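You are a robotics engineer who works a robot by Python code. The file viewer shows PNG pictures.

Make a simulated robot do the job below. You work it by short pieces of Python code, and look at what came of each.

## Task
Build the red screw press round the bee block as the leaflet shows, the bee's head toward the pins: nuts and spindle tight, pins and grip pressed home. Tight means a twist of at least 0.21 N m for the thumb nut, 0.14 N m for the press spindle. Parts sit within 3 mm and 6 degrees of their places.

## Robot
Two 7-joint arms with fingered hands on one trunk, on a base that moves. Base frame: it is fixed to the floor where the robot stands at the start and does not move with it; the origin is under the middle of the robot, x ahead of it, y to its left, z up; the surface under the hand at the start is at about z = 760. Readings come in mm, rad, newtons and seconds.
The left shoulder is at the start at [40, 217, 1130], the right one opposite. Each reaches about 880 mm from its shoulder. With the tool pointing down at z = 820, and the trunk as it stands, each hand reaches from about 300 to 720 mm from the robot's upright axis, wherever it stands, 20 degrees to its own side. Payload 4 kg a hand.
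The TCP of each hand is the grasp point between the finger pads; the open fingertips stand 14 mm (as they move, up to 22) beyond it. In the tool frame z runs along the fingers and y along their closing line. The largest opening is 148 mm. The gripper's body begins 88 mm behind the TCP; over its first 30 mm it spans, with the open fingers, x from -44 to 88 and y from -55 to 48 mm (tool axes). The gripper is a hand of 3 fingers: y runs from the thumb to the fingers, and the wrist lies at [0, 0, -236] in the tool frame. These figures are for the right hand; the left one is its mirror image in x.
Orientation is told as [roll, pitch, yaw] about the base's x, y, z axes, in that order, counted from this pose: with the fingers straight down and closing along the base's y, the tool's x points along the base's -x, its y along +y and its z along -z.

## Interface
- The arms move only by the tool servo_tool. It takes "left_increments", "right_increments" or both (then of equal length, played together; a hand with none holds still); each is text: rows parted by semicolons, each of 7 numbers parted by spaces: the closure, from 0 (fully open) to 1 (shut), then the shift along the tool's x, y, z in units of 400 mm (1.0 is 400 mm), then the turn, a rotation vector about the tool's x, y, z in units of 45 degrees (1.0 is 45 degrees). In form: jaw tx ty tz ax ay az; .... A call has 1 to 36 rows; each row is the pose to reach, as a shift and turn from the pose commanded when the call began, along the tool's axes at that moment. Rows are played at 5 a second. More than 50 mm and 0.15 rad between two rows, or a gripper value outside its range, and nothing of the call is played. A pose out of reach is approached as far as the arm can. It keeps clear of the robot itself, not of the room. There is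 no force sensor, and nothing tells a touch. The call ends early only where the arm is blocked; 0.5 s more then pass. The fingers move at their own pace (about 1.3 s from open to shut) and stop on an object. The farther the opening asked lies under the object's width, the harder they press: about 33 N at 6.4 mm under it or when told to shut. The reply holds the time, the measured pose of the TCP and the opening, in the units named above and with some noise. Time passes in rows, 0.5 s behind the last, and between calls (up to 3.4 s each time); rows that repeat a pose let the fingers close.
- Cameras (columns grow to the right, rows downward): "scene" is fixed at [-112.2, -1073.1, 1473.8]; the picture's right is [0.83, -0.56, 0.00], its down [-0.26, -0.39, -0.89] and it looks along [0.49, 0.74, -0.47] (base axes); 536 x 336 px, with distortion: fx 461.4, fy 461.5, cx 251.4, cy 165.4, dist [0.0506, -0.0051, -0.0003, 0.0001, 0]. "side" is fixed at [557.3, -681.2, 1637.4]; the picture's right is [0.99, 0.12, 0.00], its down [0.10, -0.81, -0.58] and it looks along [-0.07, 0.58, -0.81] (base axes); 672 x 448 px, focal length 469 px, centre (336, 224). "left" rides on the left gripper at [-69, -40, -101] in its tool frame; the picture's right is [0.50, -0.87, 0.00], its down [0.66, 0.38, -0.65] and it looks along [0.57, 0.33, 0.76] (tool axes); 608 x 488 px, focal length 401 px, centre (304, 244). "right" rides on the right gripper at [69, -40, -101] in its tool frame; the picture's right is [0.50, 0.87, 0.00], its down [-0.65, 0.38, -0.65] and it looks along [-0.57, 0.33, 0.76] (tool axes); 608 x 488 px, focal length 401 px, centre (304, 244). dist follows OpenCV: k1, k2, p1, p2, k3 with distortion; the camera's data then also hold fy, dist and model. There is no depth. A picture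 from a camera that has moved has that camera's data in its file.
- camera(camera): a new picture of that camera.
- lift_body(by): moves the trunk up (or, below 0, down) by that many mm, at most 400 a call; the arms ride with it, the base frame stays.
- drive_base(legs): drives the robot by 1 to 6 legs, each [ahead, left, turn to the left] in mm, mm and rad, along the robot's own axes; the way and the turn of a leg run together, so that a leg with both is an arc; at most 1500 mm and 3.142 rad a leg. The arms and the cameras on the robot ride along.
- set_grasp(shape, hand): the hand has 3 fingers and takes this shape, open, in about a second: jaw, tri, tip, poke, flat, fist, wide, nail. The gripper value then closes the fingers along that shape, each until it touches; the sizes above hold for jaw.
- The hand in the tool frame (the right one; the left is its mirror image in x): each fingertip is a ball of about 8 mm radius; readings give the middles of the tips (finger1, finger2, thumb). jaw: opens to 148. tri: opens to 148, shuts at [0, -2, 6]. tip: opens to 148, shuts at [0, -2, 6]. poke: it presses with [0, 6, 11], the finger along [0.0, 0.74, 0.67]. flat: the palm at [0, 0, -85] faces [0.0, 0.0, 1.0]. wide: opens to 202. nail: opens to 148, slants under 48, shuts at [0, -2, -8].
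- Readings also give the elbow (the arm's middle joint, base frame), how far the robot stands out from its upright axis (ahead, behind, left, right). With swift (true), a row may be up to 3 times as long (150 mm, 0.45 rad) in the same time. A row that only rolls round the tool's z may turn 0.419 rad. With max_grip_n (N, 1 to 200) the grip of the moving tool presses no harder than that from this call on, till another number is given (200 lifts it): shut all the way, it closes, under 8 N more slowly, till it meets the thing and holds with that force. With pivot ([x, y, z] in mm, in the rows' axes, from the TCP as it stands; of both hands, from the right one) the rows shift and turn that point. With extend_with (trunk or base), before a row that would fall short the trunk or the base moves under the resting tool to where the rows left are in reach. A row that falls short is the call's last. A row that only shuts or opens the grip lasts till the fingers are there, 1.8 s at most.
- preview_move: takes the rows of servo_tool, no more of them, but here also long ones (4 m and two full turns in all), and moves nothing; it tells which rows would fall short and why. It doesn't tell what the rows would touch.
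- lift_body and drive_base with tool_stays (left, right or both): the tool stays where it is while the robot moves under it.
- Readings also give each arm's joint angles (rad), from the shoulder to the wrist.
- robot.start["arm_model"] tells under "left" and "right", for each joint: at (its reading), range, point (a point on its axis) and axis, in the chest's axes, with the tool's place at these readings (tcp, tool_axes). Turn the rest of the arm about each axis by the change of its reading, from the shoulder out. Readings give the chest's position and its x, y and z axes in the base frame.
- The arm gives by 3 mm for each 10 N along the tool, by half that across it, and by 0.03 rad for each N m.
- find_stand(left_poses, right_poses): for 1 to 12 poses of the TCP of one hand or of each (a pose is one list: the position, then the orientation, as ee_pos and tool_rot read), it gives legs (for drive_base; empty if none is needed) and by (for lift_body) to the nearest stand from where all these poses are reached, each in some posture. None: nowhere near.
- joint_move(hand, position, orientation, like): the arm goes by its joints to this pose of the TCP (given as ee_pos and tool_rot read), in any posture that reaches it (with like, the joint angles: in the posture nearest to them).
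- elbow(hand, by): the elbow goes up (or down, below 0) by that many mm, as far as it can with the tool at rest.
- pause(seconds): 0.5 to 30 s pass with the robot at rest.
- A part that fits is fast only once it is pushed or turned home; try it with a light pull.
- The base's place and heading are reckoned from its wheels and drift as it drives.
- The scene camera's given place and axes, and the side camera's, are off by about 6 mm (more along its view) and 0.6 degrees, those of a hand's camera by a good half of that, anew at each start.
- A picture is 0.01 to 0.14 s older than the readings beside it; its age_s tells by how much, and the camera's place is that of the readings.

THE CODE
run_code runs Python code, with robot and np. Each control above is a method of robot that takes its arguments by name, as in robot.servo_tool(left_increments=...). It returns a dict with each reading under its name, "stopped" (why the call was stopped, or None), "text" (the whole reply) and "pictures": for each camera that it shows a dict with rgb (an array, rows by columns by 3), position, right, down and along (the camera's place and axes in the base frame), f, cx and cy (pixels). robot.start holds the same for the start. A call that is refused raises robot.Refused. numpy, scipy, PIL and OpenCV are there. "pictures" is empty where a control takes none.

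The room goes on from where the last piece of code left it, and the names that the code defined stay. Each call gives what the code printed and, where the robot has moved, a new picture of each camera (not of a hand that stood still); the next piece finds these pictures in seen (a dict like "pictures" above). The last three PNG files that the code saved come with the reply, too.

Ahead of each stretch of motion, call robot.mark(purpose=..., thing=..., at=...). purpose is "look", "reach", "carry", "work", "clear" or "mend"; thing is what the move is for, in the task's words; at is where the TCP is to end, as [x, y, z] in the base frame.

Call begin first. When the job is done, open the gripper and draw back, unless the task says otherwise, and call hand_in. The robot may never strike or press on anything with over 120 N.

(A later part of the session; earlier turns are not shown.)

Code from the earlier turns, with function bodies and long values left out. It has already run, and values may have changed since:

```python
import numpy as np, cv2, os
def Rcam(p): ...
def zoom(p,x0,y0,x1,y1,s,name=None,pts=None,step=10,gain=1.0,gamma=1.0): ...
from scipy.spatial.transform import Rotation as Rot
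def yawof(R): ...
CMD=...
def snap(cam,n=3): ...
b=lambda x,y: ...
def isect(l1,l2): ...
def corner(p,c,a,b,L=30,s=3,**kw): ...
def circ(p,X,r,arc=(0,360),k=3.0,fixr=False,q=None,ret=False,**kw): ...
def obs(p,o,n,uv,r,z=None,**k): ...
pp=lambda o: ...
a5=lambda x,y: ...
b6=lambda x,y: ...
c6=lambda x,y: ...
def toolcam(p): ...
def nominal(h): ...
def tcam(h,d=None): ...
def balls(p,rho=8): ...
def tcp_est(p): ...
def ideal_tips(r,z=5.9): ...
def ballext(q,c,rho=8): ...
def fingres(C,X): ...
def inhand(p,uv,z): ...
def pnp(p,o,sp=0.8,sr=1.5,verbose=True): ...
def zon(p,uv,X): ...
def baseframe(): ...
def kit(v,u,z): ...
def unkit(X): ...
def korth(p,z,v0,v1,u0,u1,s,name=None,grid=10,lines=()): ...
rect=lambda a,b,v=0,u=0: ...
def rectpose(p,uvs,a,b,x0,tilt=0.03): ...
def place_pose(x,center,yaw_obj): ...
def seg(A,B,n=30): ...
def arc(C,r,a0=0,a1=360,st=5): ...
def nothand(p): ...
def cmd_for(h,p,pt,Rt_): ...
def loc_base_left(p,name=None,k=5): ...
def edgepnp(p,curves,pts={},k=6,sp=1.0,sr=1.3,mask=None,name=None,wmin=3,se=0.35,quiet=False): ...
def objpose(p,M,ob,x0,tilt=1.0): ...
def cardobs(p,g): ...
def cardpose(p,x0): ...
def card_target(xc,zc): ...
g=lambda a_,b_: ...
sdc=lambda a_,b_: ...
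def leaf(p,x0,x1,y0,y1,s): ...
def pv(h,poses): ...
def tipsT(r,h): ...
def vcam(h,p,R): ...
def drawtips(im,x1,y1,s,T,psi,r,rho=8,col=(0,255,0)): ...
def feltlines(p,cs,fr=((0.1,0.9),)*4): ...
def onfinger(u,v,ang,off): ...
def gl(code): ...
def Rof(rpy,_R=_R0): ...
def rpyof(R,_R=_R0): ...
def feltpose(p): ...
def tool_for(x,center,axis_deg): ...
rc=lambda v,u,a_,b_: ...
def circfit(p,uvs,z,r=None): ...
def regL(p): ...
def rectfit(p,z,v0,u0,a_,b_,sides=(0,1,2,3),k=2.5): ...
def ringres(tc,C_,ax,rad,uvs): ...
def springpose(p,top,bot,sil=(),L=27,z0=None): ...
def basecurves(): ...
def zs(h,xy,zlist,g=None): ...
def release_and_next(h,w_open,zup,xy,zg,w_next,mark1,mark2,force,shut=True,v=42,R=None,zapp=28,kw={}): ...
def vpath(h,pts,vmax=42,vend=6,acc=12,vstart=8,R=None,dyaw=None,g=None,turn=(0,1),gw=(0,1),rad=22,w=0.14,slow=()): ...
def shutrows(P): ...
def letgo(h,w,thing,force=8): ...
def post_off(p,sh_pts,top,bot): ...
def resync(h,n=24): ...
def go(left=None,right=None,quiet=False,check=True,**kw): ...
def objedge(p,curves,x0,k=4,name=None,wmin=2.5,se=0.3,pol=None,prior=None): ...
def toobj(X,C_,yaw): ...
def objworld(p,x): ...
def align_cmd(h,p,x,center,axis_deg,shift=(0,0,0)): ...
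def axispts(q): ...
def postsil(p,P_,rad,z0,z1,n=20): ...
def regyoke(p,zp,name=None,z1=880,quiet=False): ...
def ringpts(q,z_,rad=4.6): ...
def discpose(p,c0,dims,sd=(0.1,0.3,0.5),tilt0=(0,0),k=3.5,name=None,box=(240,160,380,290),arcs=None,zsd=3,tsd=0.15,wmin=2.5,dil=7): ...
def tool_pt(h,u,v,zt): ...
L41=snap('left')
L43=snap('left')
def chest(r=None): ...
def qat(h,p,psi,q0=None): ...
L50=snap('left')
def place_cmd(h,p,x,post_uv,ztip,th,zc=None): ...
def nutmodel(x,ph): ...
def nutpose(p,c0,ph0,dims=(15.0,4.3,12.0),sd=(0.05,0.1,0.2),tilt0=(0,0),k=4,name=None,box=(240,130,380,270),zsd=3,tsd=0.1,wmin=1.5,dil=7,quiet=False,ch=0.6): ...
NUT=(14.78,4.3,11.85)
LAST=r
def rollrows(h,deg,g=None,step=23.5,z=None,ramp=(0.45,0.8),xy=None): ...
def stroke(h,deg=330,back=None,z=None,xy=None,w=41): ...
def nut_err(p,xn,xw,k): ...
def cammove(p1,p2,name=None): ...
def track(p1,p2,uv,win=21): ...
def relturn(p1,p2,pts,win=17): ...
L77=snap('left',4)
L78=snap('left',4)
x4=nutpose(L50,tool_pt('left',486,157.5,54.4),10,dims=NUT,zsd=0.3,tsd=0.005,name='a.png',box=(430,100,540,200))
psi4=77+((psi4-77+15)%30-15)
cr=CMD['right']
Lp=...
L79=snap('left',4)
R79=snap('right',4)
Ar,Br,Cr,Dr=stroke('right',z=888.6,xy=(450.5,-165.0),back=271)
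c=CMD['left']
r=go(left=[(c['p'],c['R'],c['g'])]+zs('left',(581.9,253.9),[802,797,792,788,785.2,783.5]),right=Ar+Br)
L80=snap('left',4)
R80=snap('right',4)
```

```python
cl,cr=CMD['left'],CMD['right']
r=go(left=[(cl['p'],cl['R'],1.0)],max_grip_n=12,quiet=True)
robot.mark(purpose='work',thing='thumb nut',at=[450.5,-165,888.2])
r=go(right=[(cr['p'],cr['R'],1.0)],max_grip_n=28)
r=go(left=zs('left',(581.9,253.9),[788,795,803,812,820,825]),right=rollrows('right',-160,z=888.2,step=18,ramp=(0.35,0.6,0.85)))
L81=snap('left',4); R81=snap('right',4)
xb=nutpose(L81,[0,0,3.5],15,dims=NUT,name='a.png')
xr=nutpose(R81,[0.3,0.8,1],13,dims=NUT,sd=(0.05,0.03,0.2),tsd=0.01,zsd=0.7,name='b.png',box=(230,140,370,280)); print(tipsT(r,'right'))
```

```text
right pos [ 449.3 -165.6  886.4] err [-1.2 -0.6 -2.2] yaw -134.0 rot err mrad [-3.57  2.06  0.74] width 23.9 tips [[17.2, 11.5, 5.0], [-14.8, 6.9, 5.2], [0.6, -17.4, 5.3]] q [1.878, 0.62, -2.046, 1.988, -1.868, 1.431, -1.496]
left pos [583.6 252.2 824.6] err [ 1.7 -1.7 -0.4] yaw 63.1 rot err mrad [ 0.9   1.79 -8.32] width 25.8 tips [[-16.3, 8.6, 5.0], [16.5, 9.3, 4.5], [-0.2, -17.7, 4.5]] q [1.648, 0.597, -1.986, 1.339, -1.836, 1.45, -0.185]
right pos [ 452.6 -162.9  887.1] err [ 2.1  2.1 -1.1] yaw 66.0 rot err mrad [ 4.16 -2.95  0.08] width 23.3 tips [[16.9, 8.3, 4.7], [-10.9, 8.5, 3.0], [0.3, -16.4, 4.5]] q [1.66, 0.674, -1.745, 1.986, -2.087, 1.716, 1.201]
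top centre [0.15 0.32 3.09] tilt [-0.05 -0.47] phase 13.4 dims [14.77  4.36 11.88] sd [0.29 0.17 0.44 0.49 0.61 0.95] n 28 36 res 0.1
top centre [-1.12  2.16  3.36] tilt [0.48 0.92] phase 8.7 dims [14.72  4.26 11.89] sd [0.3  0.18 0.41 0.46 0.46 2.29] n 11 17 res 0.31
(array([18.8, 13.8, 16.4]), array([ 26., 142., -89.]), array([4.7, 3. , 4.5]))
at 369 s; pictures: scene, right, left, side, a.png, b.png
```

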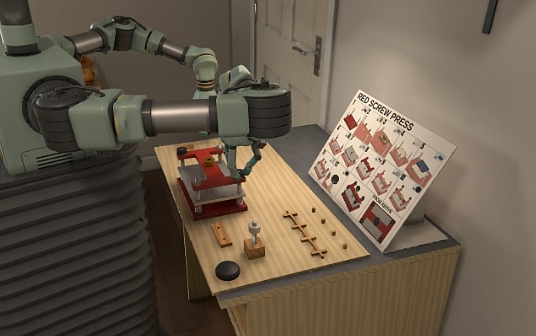

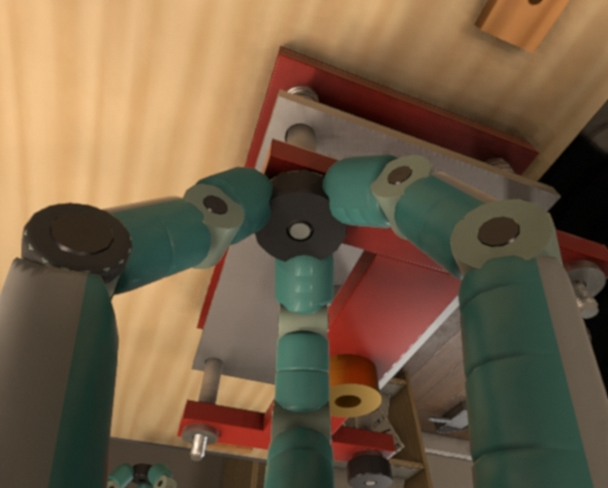

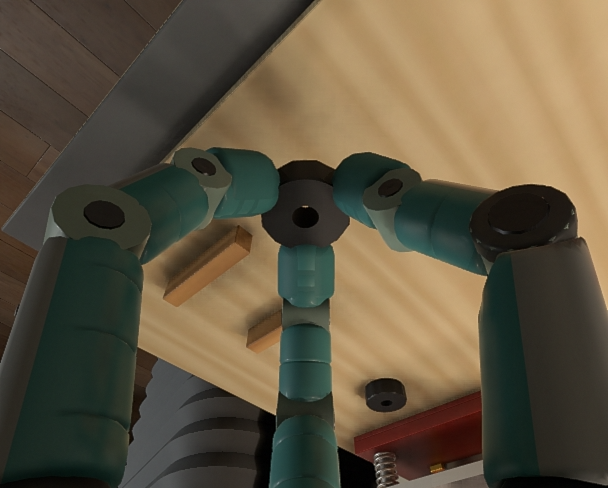

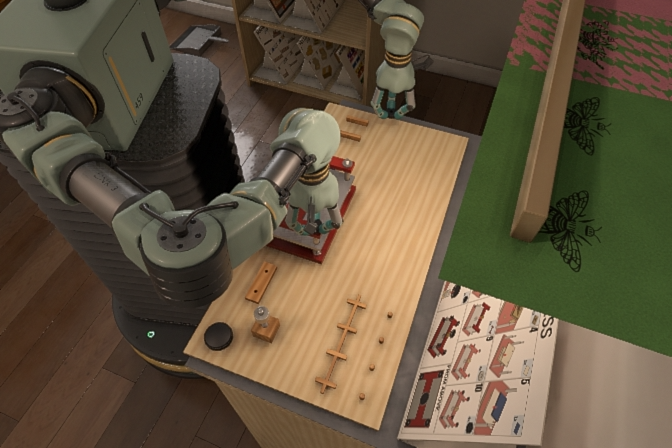

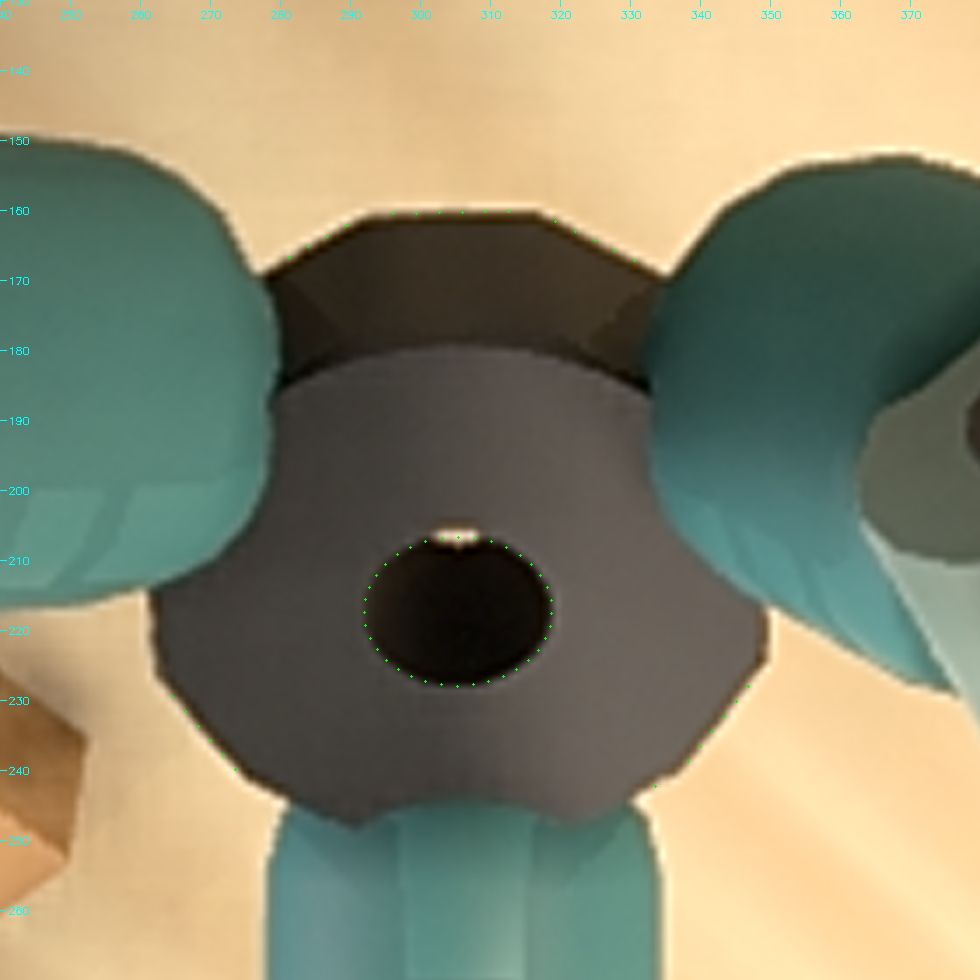

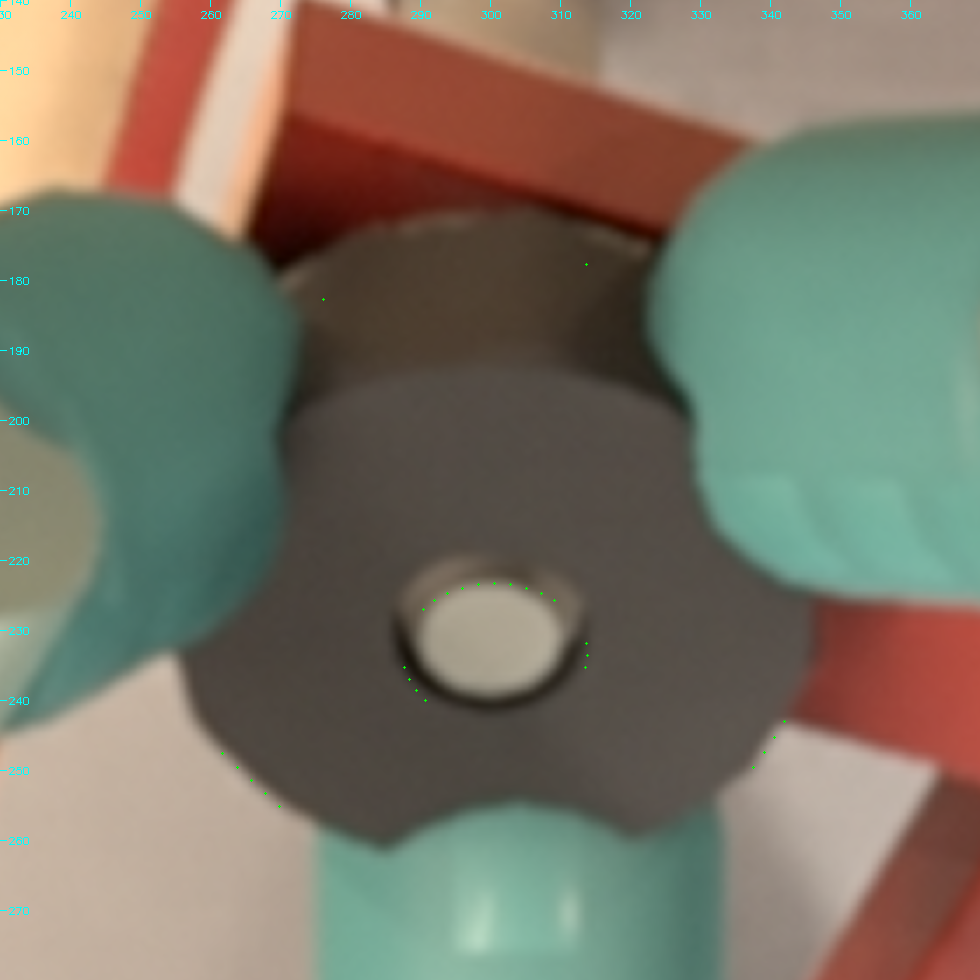

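```python
r=go(right=rollrows('right',-20,step=5),max_grip_n=22)
R82=snap('right',4); print(tipsT(r,'right'))
zoom(R82,230,140,370,280,7,'b.png',step=10,gain=1.5,gamma=0.8)
zoom(R82,0,0,608,488,2,'a.png',step=40)
```

```text
right pos [ 452.8 -163.4  887.4] err [ 2.3  1.6 -0.8] yaw 46.3 rot err mrad [ 1.47 -2.8   5.15] width 22.5 tips [[16.9, 8.3, 4.7], [-12.5, 7.9, 4.7], [-0.3, -17.2, 4.8]] q [1.627, 0.679, -1.698, 1.988, -2.124, 1.765, 1.524]
(array([18.8, 14.8, 17.2]), array([ 26., 148., -91.]), array([4.7, 4.7, 4.8]))
at 371 s; pictures: scene, right, side, b.png, a.png
```

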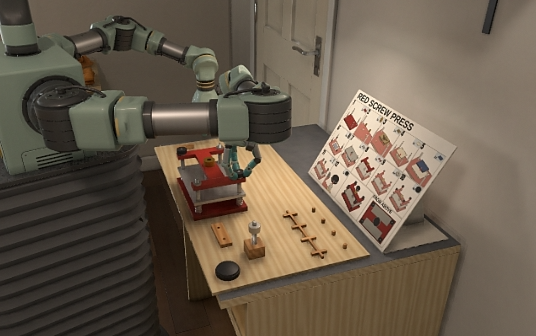

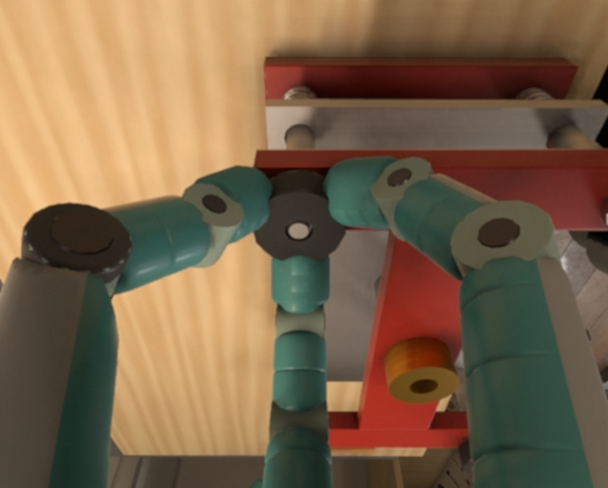

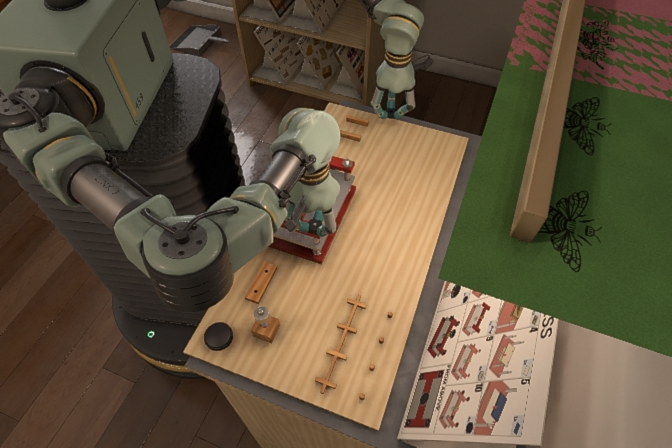

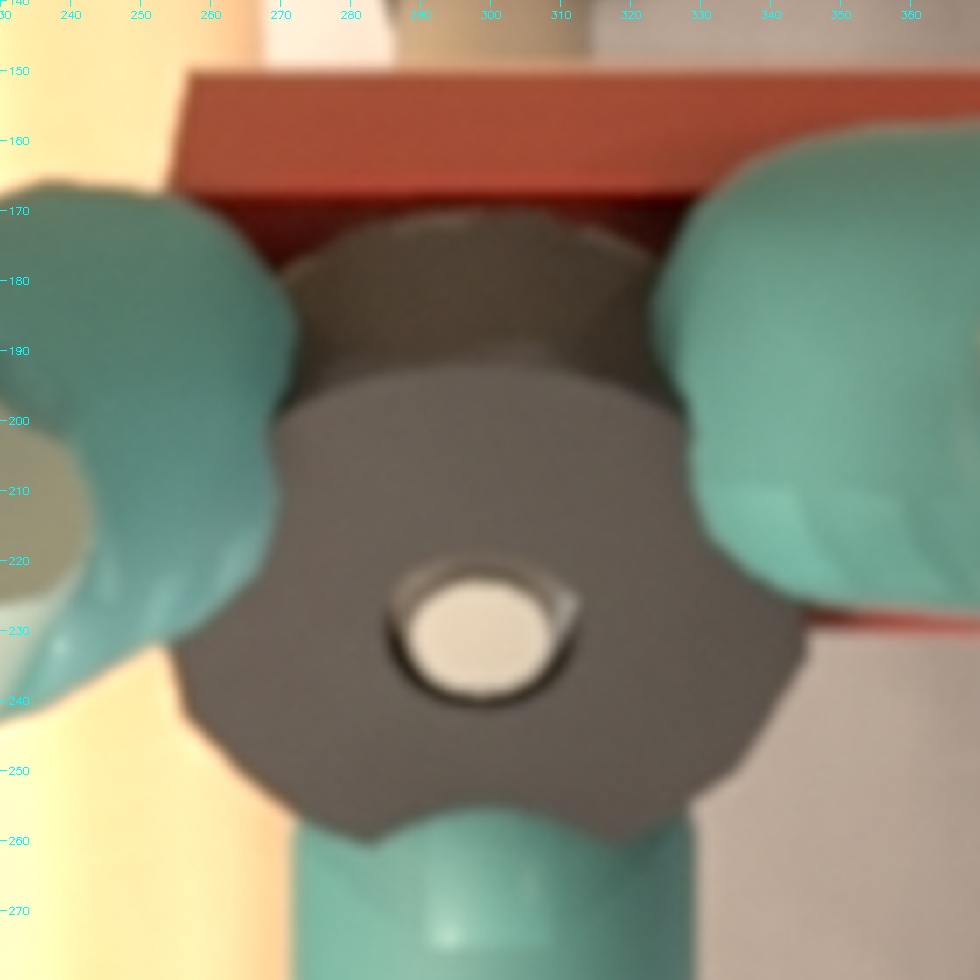

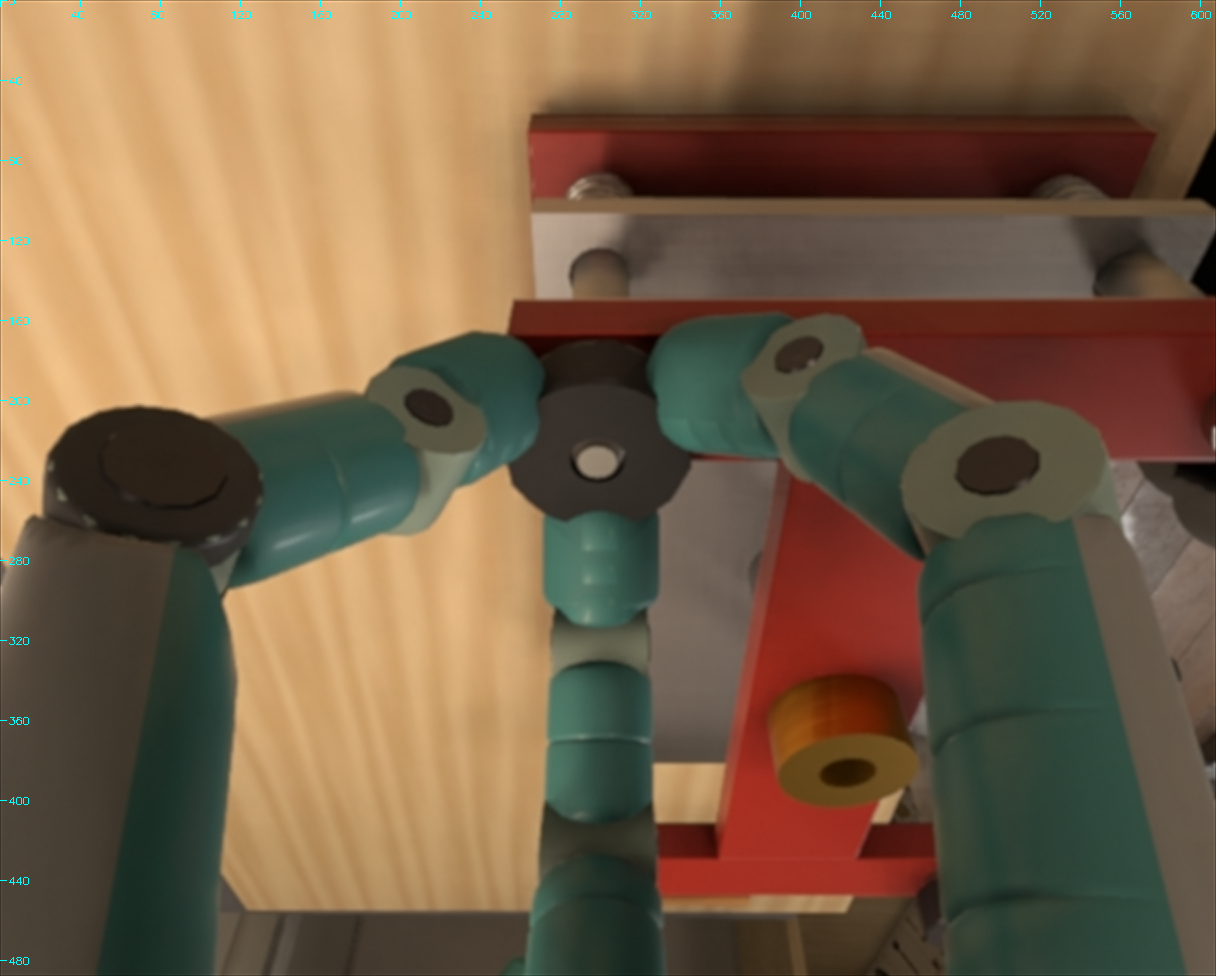

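```python
xr0=nutpose(R82,tool_pt('right',298.8,230.3,2),8,dims=NUT,sd=(0.03,0.02,0.1),tsd=0.005,zsd=0.5,k=2,name='c.png',box=(230,140,370,280))
r=go(right=rollrows('right',-20,step=5))
R83=snap('right',4); print(tipsT(r,'right'))
zoom(R83,230,140,370,280,7,'b.png',step=10,gain=1.5,gamma=0.8)
```

```text
top centre [ 1.79 -0.17  0.9 ] tilt [-0.02 -0.03] phase 8.3 dims [14.81  4.28 11.89] sd [0.17 0.1  0.25 0.25 0.25 1.04] n 24 23 res 0.22
right pos [ 452.7 -163.6  886.5] err [ 2.2  1.4 -1.7] yaw 26.2 rot err mrad [-0.92 -2.68  4.21] width 22.5 tips [[16.9, 8.3, 4.7], [-12.5, 7.9, 4.7], [-0.3, -17.2, 4.8]] q [1.592, 0.679, -1.648, 1.984, -2.162, 1.819, 1.847]
(array([18.8, 14.8, 17.2]), array([ 26., 148., -91.]), array([4.7, 4.7, 4.8]))
at 373 s; pictures: scene, right, side, c.png, b.png
```

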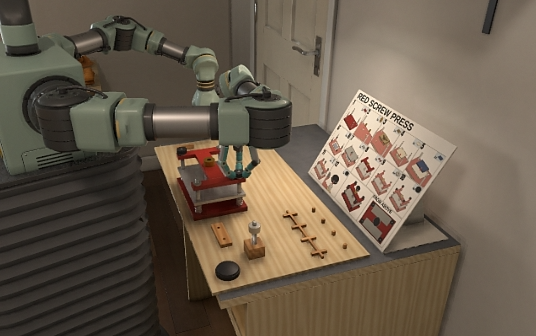

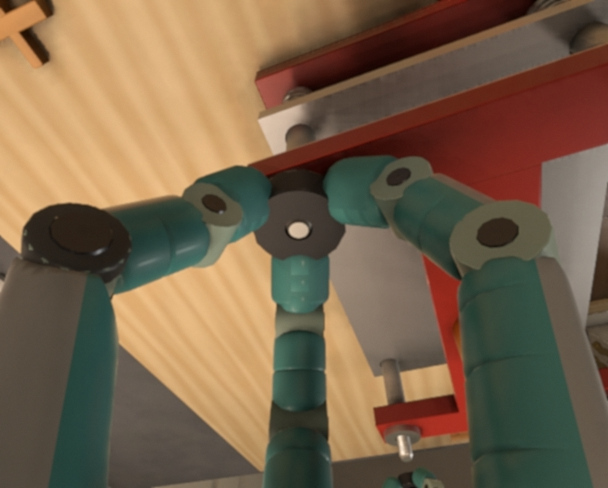

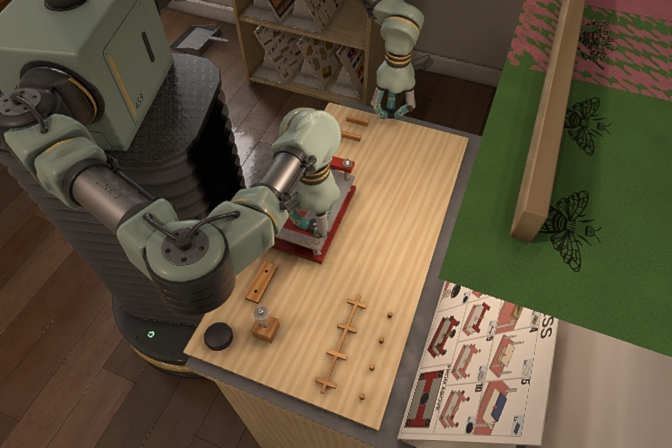

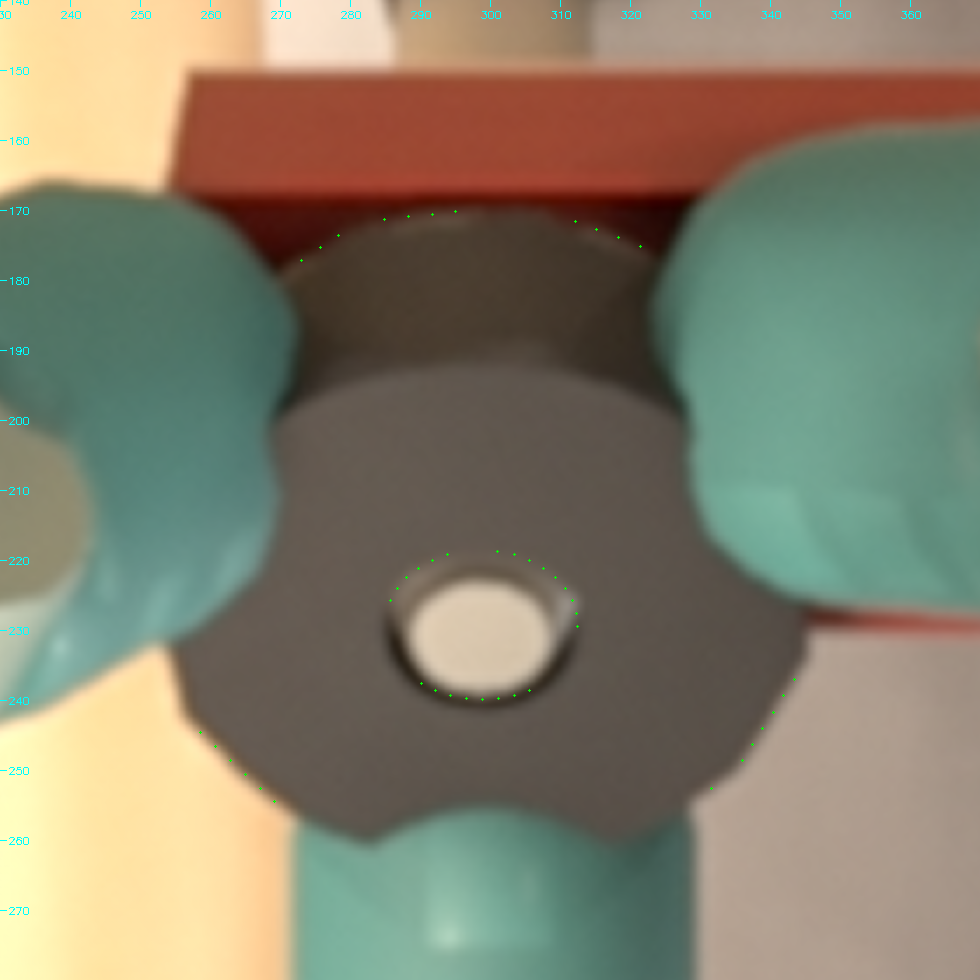

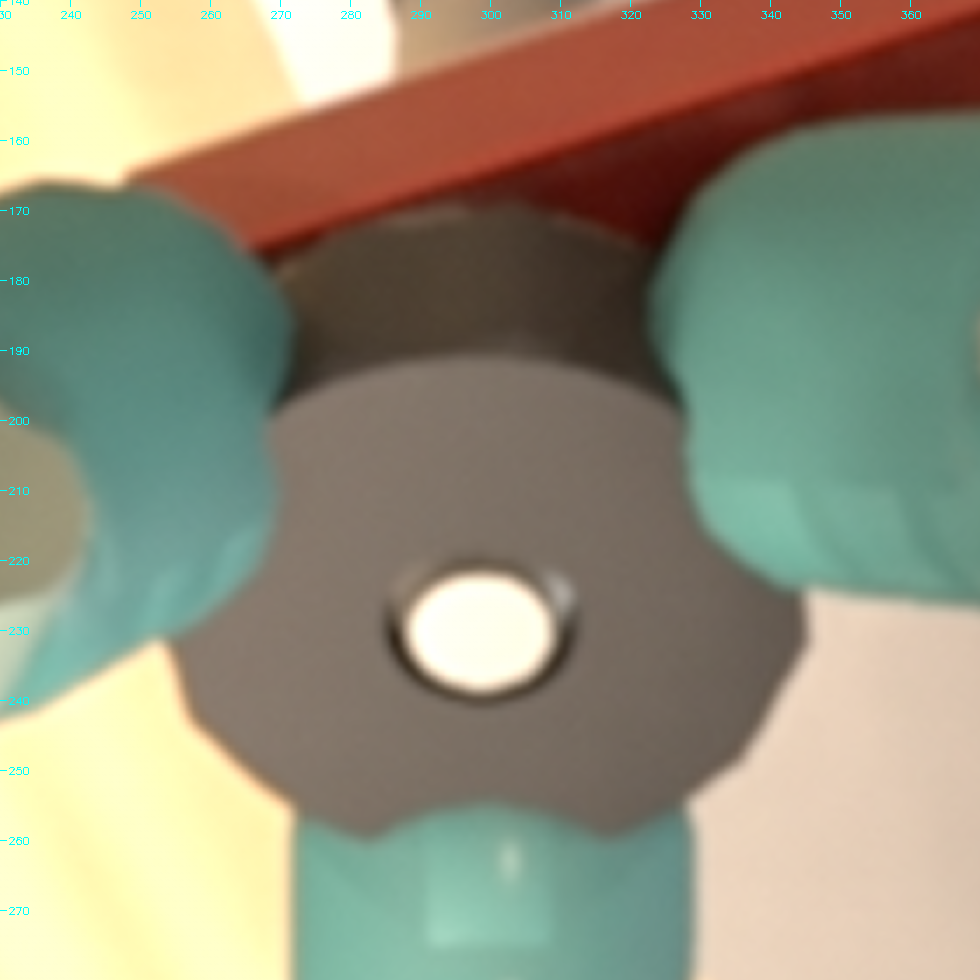

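```python
r=go(right=rollrows('right',-22,step=5))
R84=snap('right',4); print(tipsT(r,'right'))
zoom(R84,230,140,370,280,7,'b.png',step=10,gain=1.5,gamma=0.8)
```

```text
right pos [ 452.2 -163.9  886.6] err [ 1.7  1.1 -1.6] yaw 4.5 rot err mrad [ 1.22 -2.92  9.19] width 22.3 tips [[16.4, 7.4, 5.3], [-12.5, 7.9, 4.7], [-0.3, -17.2, 4.8]] q [1.548, 0.682, -1.588, 1.981, -2.206, 1.874, 2.19]
(array([18. , 14.8, 17.2]), array([ 24., 148., -91.]), array([5.3, 4.7, 4.8]))
at 375 s; pictures: scene, right, side, b.png
```

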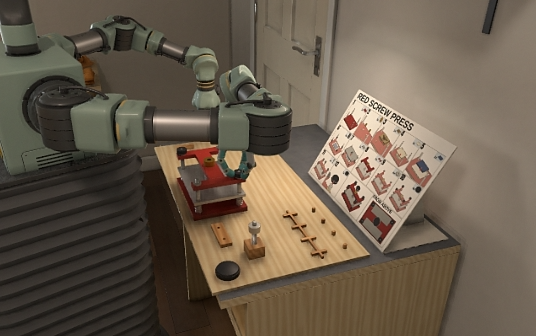

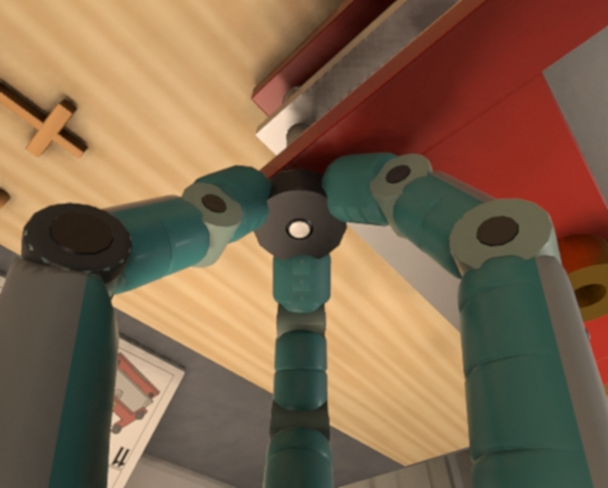

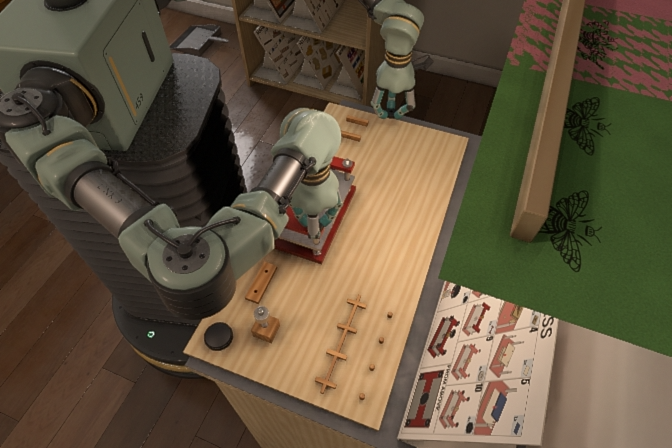

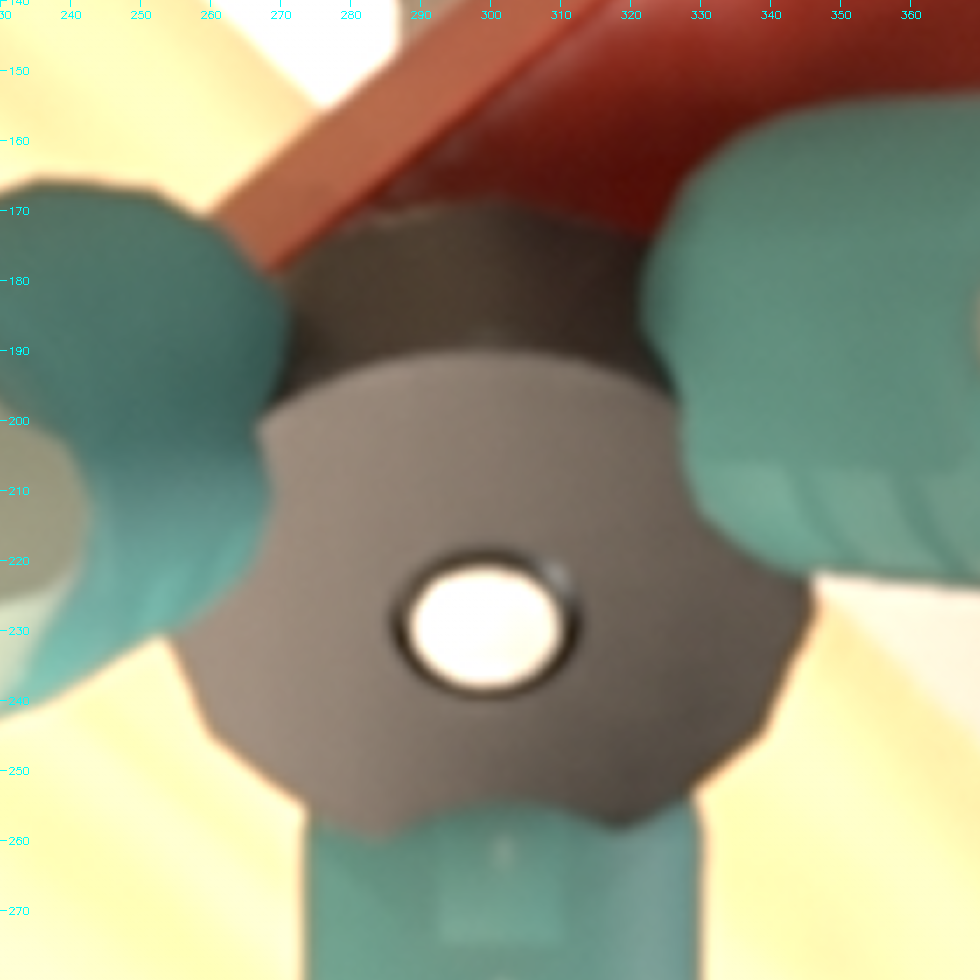

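```python
r=go(right=rollrows('right',-15,step=4))
R85=snap('right',4); print(tipsT(r,'right'))
zoom(R85,230,140,370,280,7,'b.png',step=10,gain=1.5,gamma=0.8)
```

```text
right pos [ 451.  -163.7  887.8] err [ 0.5  1.3 -0.4] yaw -10.3 rot err mrad [-0.98  0.18 12.99] width 22.2 tips [[15.0, 5.9, 5.0], [-14.2, 10.3, 4.8], [-0.3, -17.2, 4.8]] q [1.527, 0.686, -1.566, 1.986, -2.225, 1.899, 2.442]
(array([16.1, 17.5, 17.2]), array([ 21., 144., -91.]), array([5. , 4.8, 4.8]))
at 377 s; pictures: scene, right, side, b.png
```

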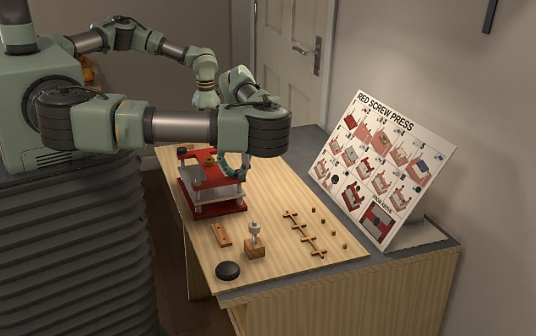

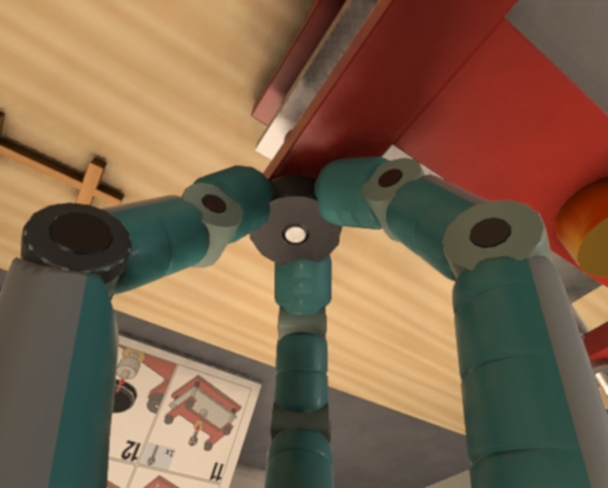

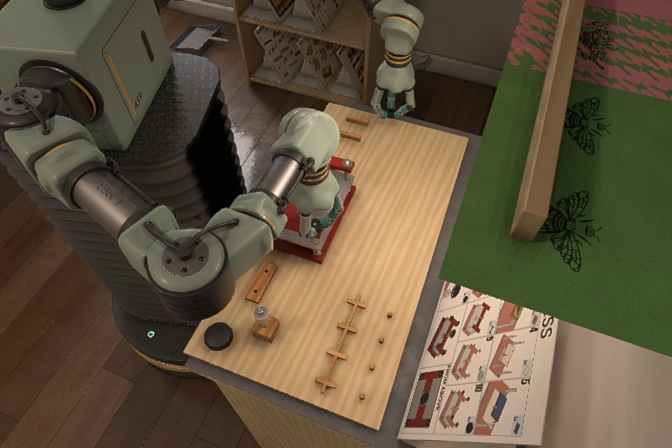

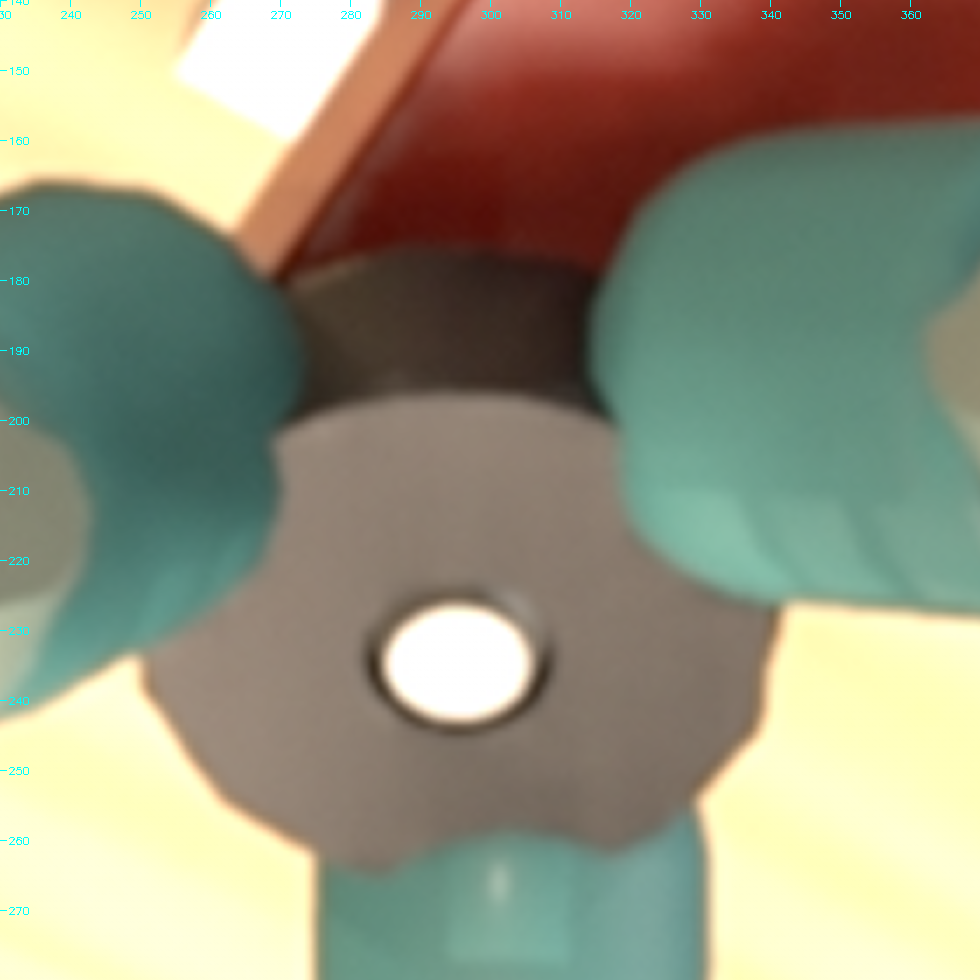

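```python
print(LAST['right_tool_rot'],LAST['right_joint angles'])
r=letgo('right',42,'thumb nut',force=12); print(r['right_tool_rot'],r['right_joint angles'],r['right_ee_pos'])
R86=snap('right',6)
print('camera turn mrad',np.round(Rot.from_matrix(Rcam(R86).T@Rcam(R85)).as_rotvec()*1000,1))
xr=nutpose(R86,[0,0.5,1.5],24,dims=NUT,sd=(0.05,0.03,0.2),tsd=0.01,zsd=0.7,name='b.png',box=(230,140,370,280))
relturn(R85,R86,[(254,150,822),(252,109,784),(99,160,780),(121,196,777),(261,384,760),(385,147,871.3),(507,14,871.3),(208,414,790),(405,486,769)][:7]);
zoom(R85,0,0,608,488,2,'a.png',step=40)
```

```text
[-0.001, 0.0, -0.179] [1.527, 0.686, -1.566, 1.986, -2.225, 1.899, 2.442]
[0.0, -0.001, -0.195] [1.527, 0.688, -1.564, 1.986, -2.227, 1.902, 2.45] [450.3, -165.4, 888.2]
camera turn mrad [ -1.3   0.9 -14.1]
top centre [-0.69  1.23  1.62] tilt [-0.01  0.02] phase 19.0 dims [14.78  4.3  11.82] sd [0.26 0.14 0.34 0.35 0.4  0.74] n 49 9 res 0.18
shift [  2.83  15.43 -25.86] turn mrad [-188.84  -97.77   10.3 ] sd [0.84 0.55 0.59] res [-20.6   0.5  -0.6  -6.8   0.  -22.3  18.1  12.    0.    0.1   0.  -20.    0.1   0.1]
at 379 s; pictures: scene, right, side, b.png, a.png
```

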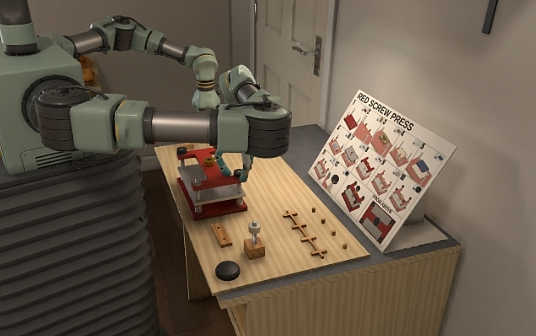

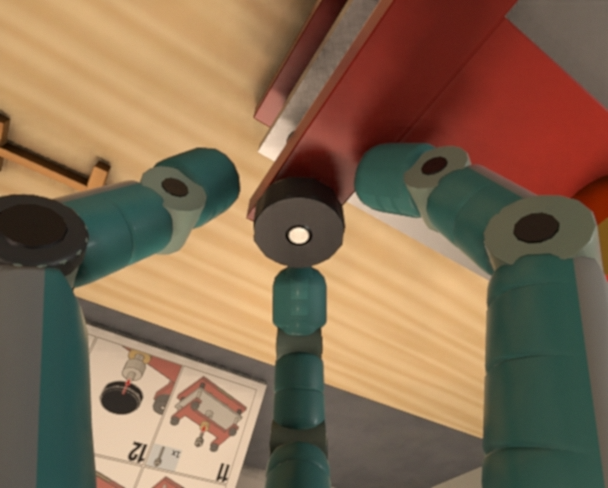

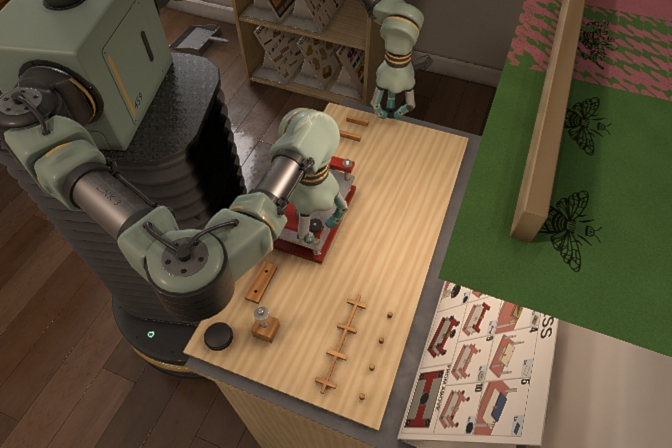

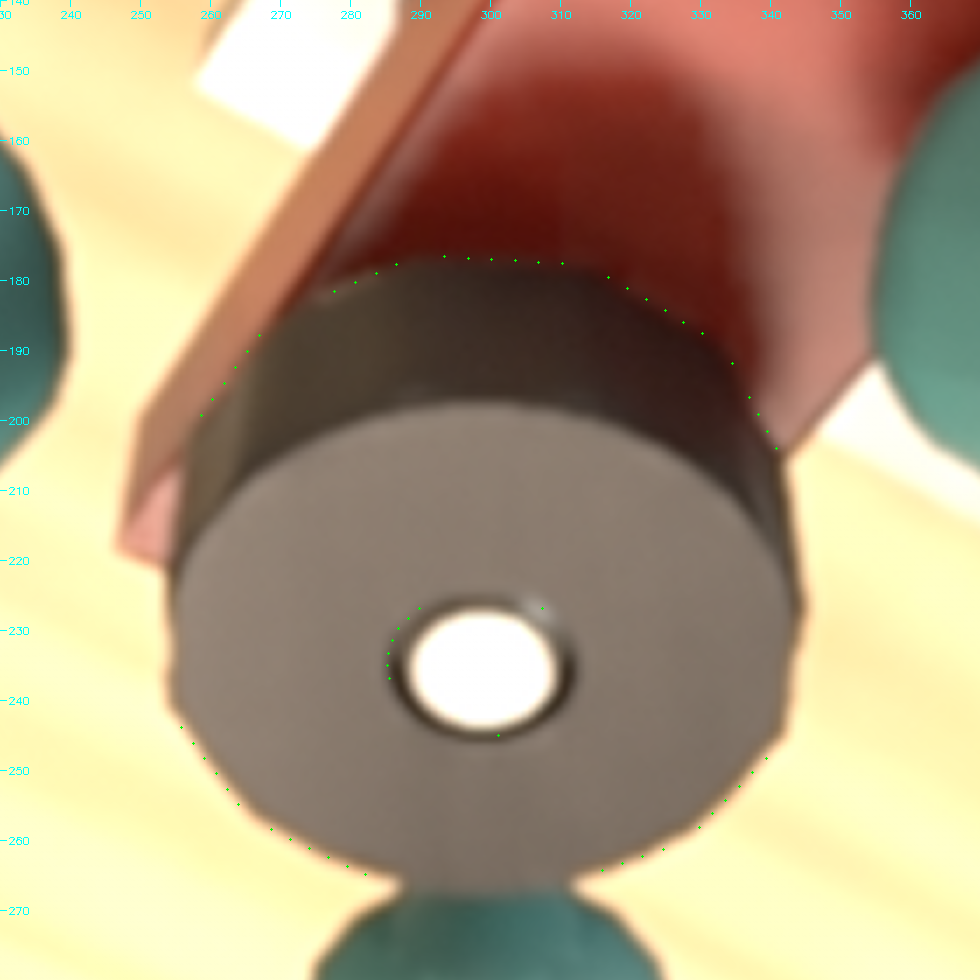

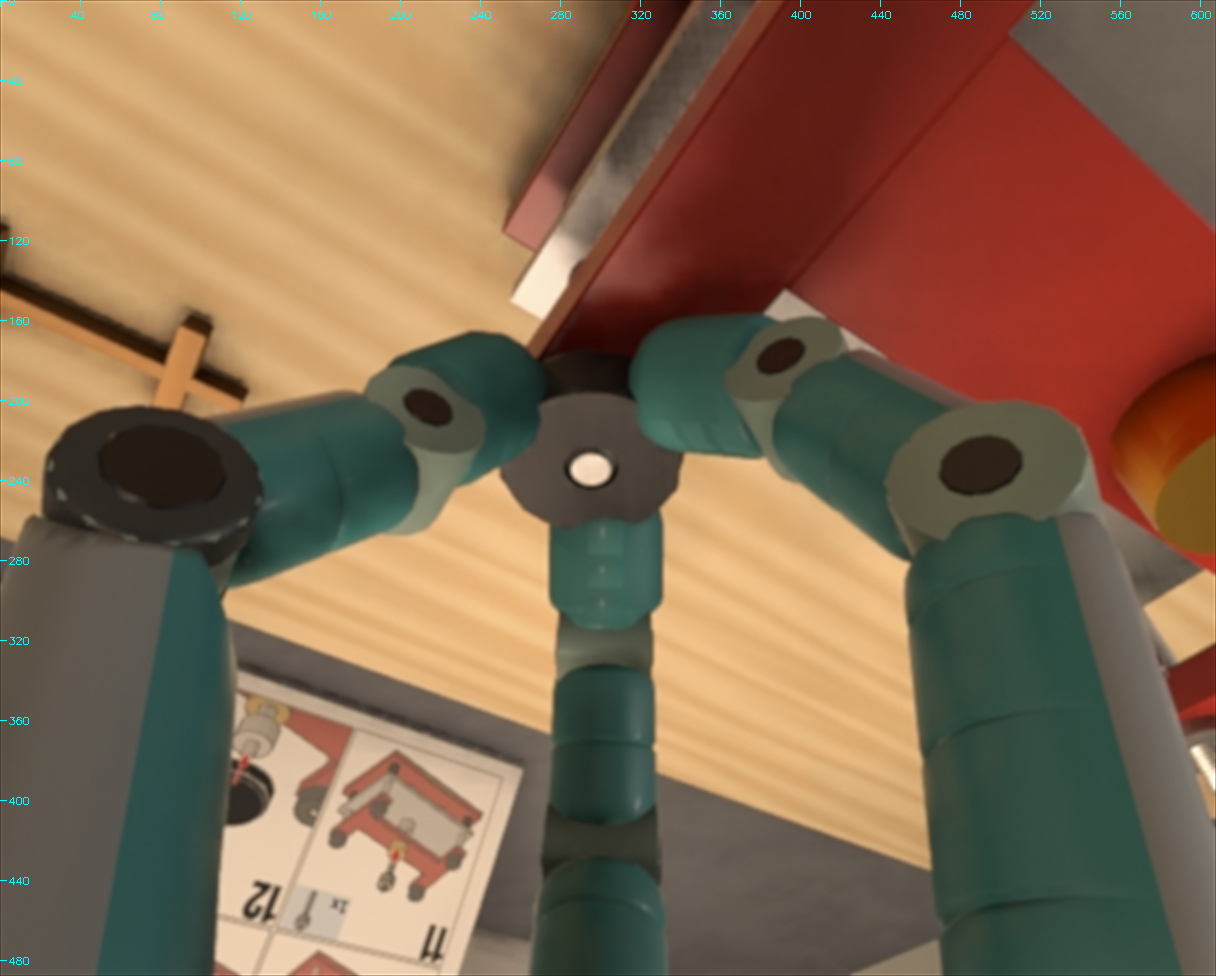

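```python
x85=nutpose(R85,tool_pt('right',295.5,234.5,1.3),24,dims=NUT,sd=(0.03,0.02,0.1),tsd=0.005,zsd=0.4,k=2.5)
out=[]
for p,uv,z in ((L43,(439,357),28.7),(L41,(445,369.5),19.8),(L81,(386,403),44.3)):
    best=min([nutpose(p,tool_pt('left',*uv,z),ph,dims=NUT,zsd=0.5,tsd=0.005,k=3,quiet=True) for ph in (0,10,20)],key=lambda x:x[-1])
    t_,R_=tcp_est(p); psi=yawof(R_); print(t_+R_@best[:3],'psi for flats mod 30',(psi+15-np.degrees(best[5]))%30,best[-1])
zoom(L81,350,365,420,425,10,'a.png',step=10,gain=1.5,gamma=0.8)
```

```text
top centre [-0.82  0.11  1.7 ] tilt [0.17 0.12] phase 20.3 dims [14.77  4.29 11.84] sd [0.18 0.1  0.25 0.26 0.25 1.21] n 23 21 res 0.29
[448.16  90.35 780.65] psi for flats mod 30 9.008370574741292 0.11921183261528501
[447.76  90.3  781.15] psi for flats mod 30 29.093240056200216 0.12246139398993783
[446.71  91.45 779.21] psi for flats mod 30 4.457024107381102 0.10916355079069728
at 379 s; pictures: a.png
```

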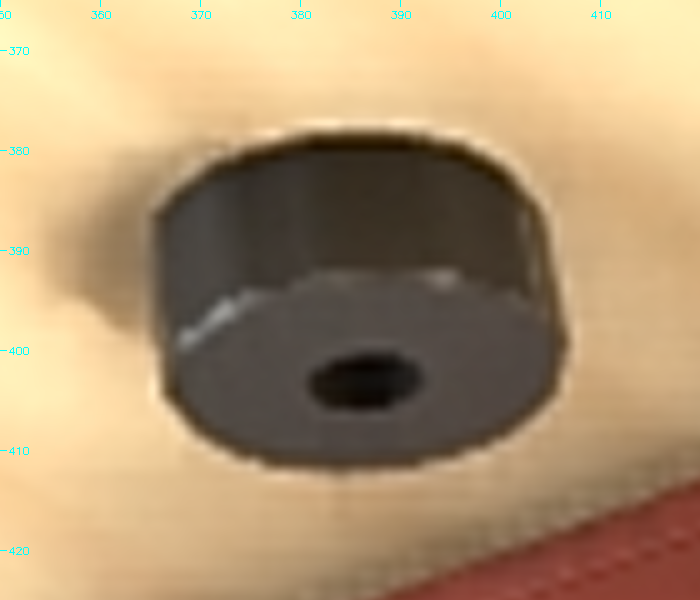

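```python
robot.mark(purpose='reach',thing='thumb nut',at=[447.6,92.5,784])
Rp=vpath('right',[[450.5,-165,925],[447.3,96,925],[447.3,93.5,815]],vmax=30,vstart=8,vend=5,acc=8,dyaw=166+11,turn=(0.06,0.74),rad=26); print(len(Rp))
r=go(right=Rp)
R87=snap('right',4); zoom(R87,0,0,608,488,2,'a.png',step=40)
best=min([nutpose(R87,[0,0,34.5],ph,dims=NUT,zsd=0.7,tsd=0.005,k=7,quiet=True) for ph in (0,10,20)],key=lambda x:x[-1])
xr=nutpose(R87,best[:3],np.degrees(best[5]),dims=NUT,zsd=0.7,tsd=0.005,name='b.png',box=(230,100,370,240))
```

```text
30
right pos [446.8  93.4 813.9] err [-0.5 -0.1 -1.1] yaw 166.0 rot err mrad [ 1.45  1.7  -0.25] width 43.0 tips [[25.0, 13.6, 6.1], [-24.3, 15.8, 5.7], [0.3, -28.9, 5.7]] q [1.59, -0.045, -1.894, 1.506, -1.96, 1.48, -0.215]
top centre [ 0.9  -0.11 35.61] tilt [0.07 0.24] phase 27.7 dims [14.76  4.29 11.88] sd [0.22 0.12 0.41 0.24 0.23 0.76] n 58 35 res 0.16
at 387 s; pictures: scene, right, side, a.png, b.png
```

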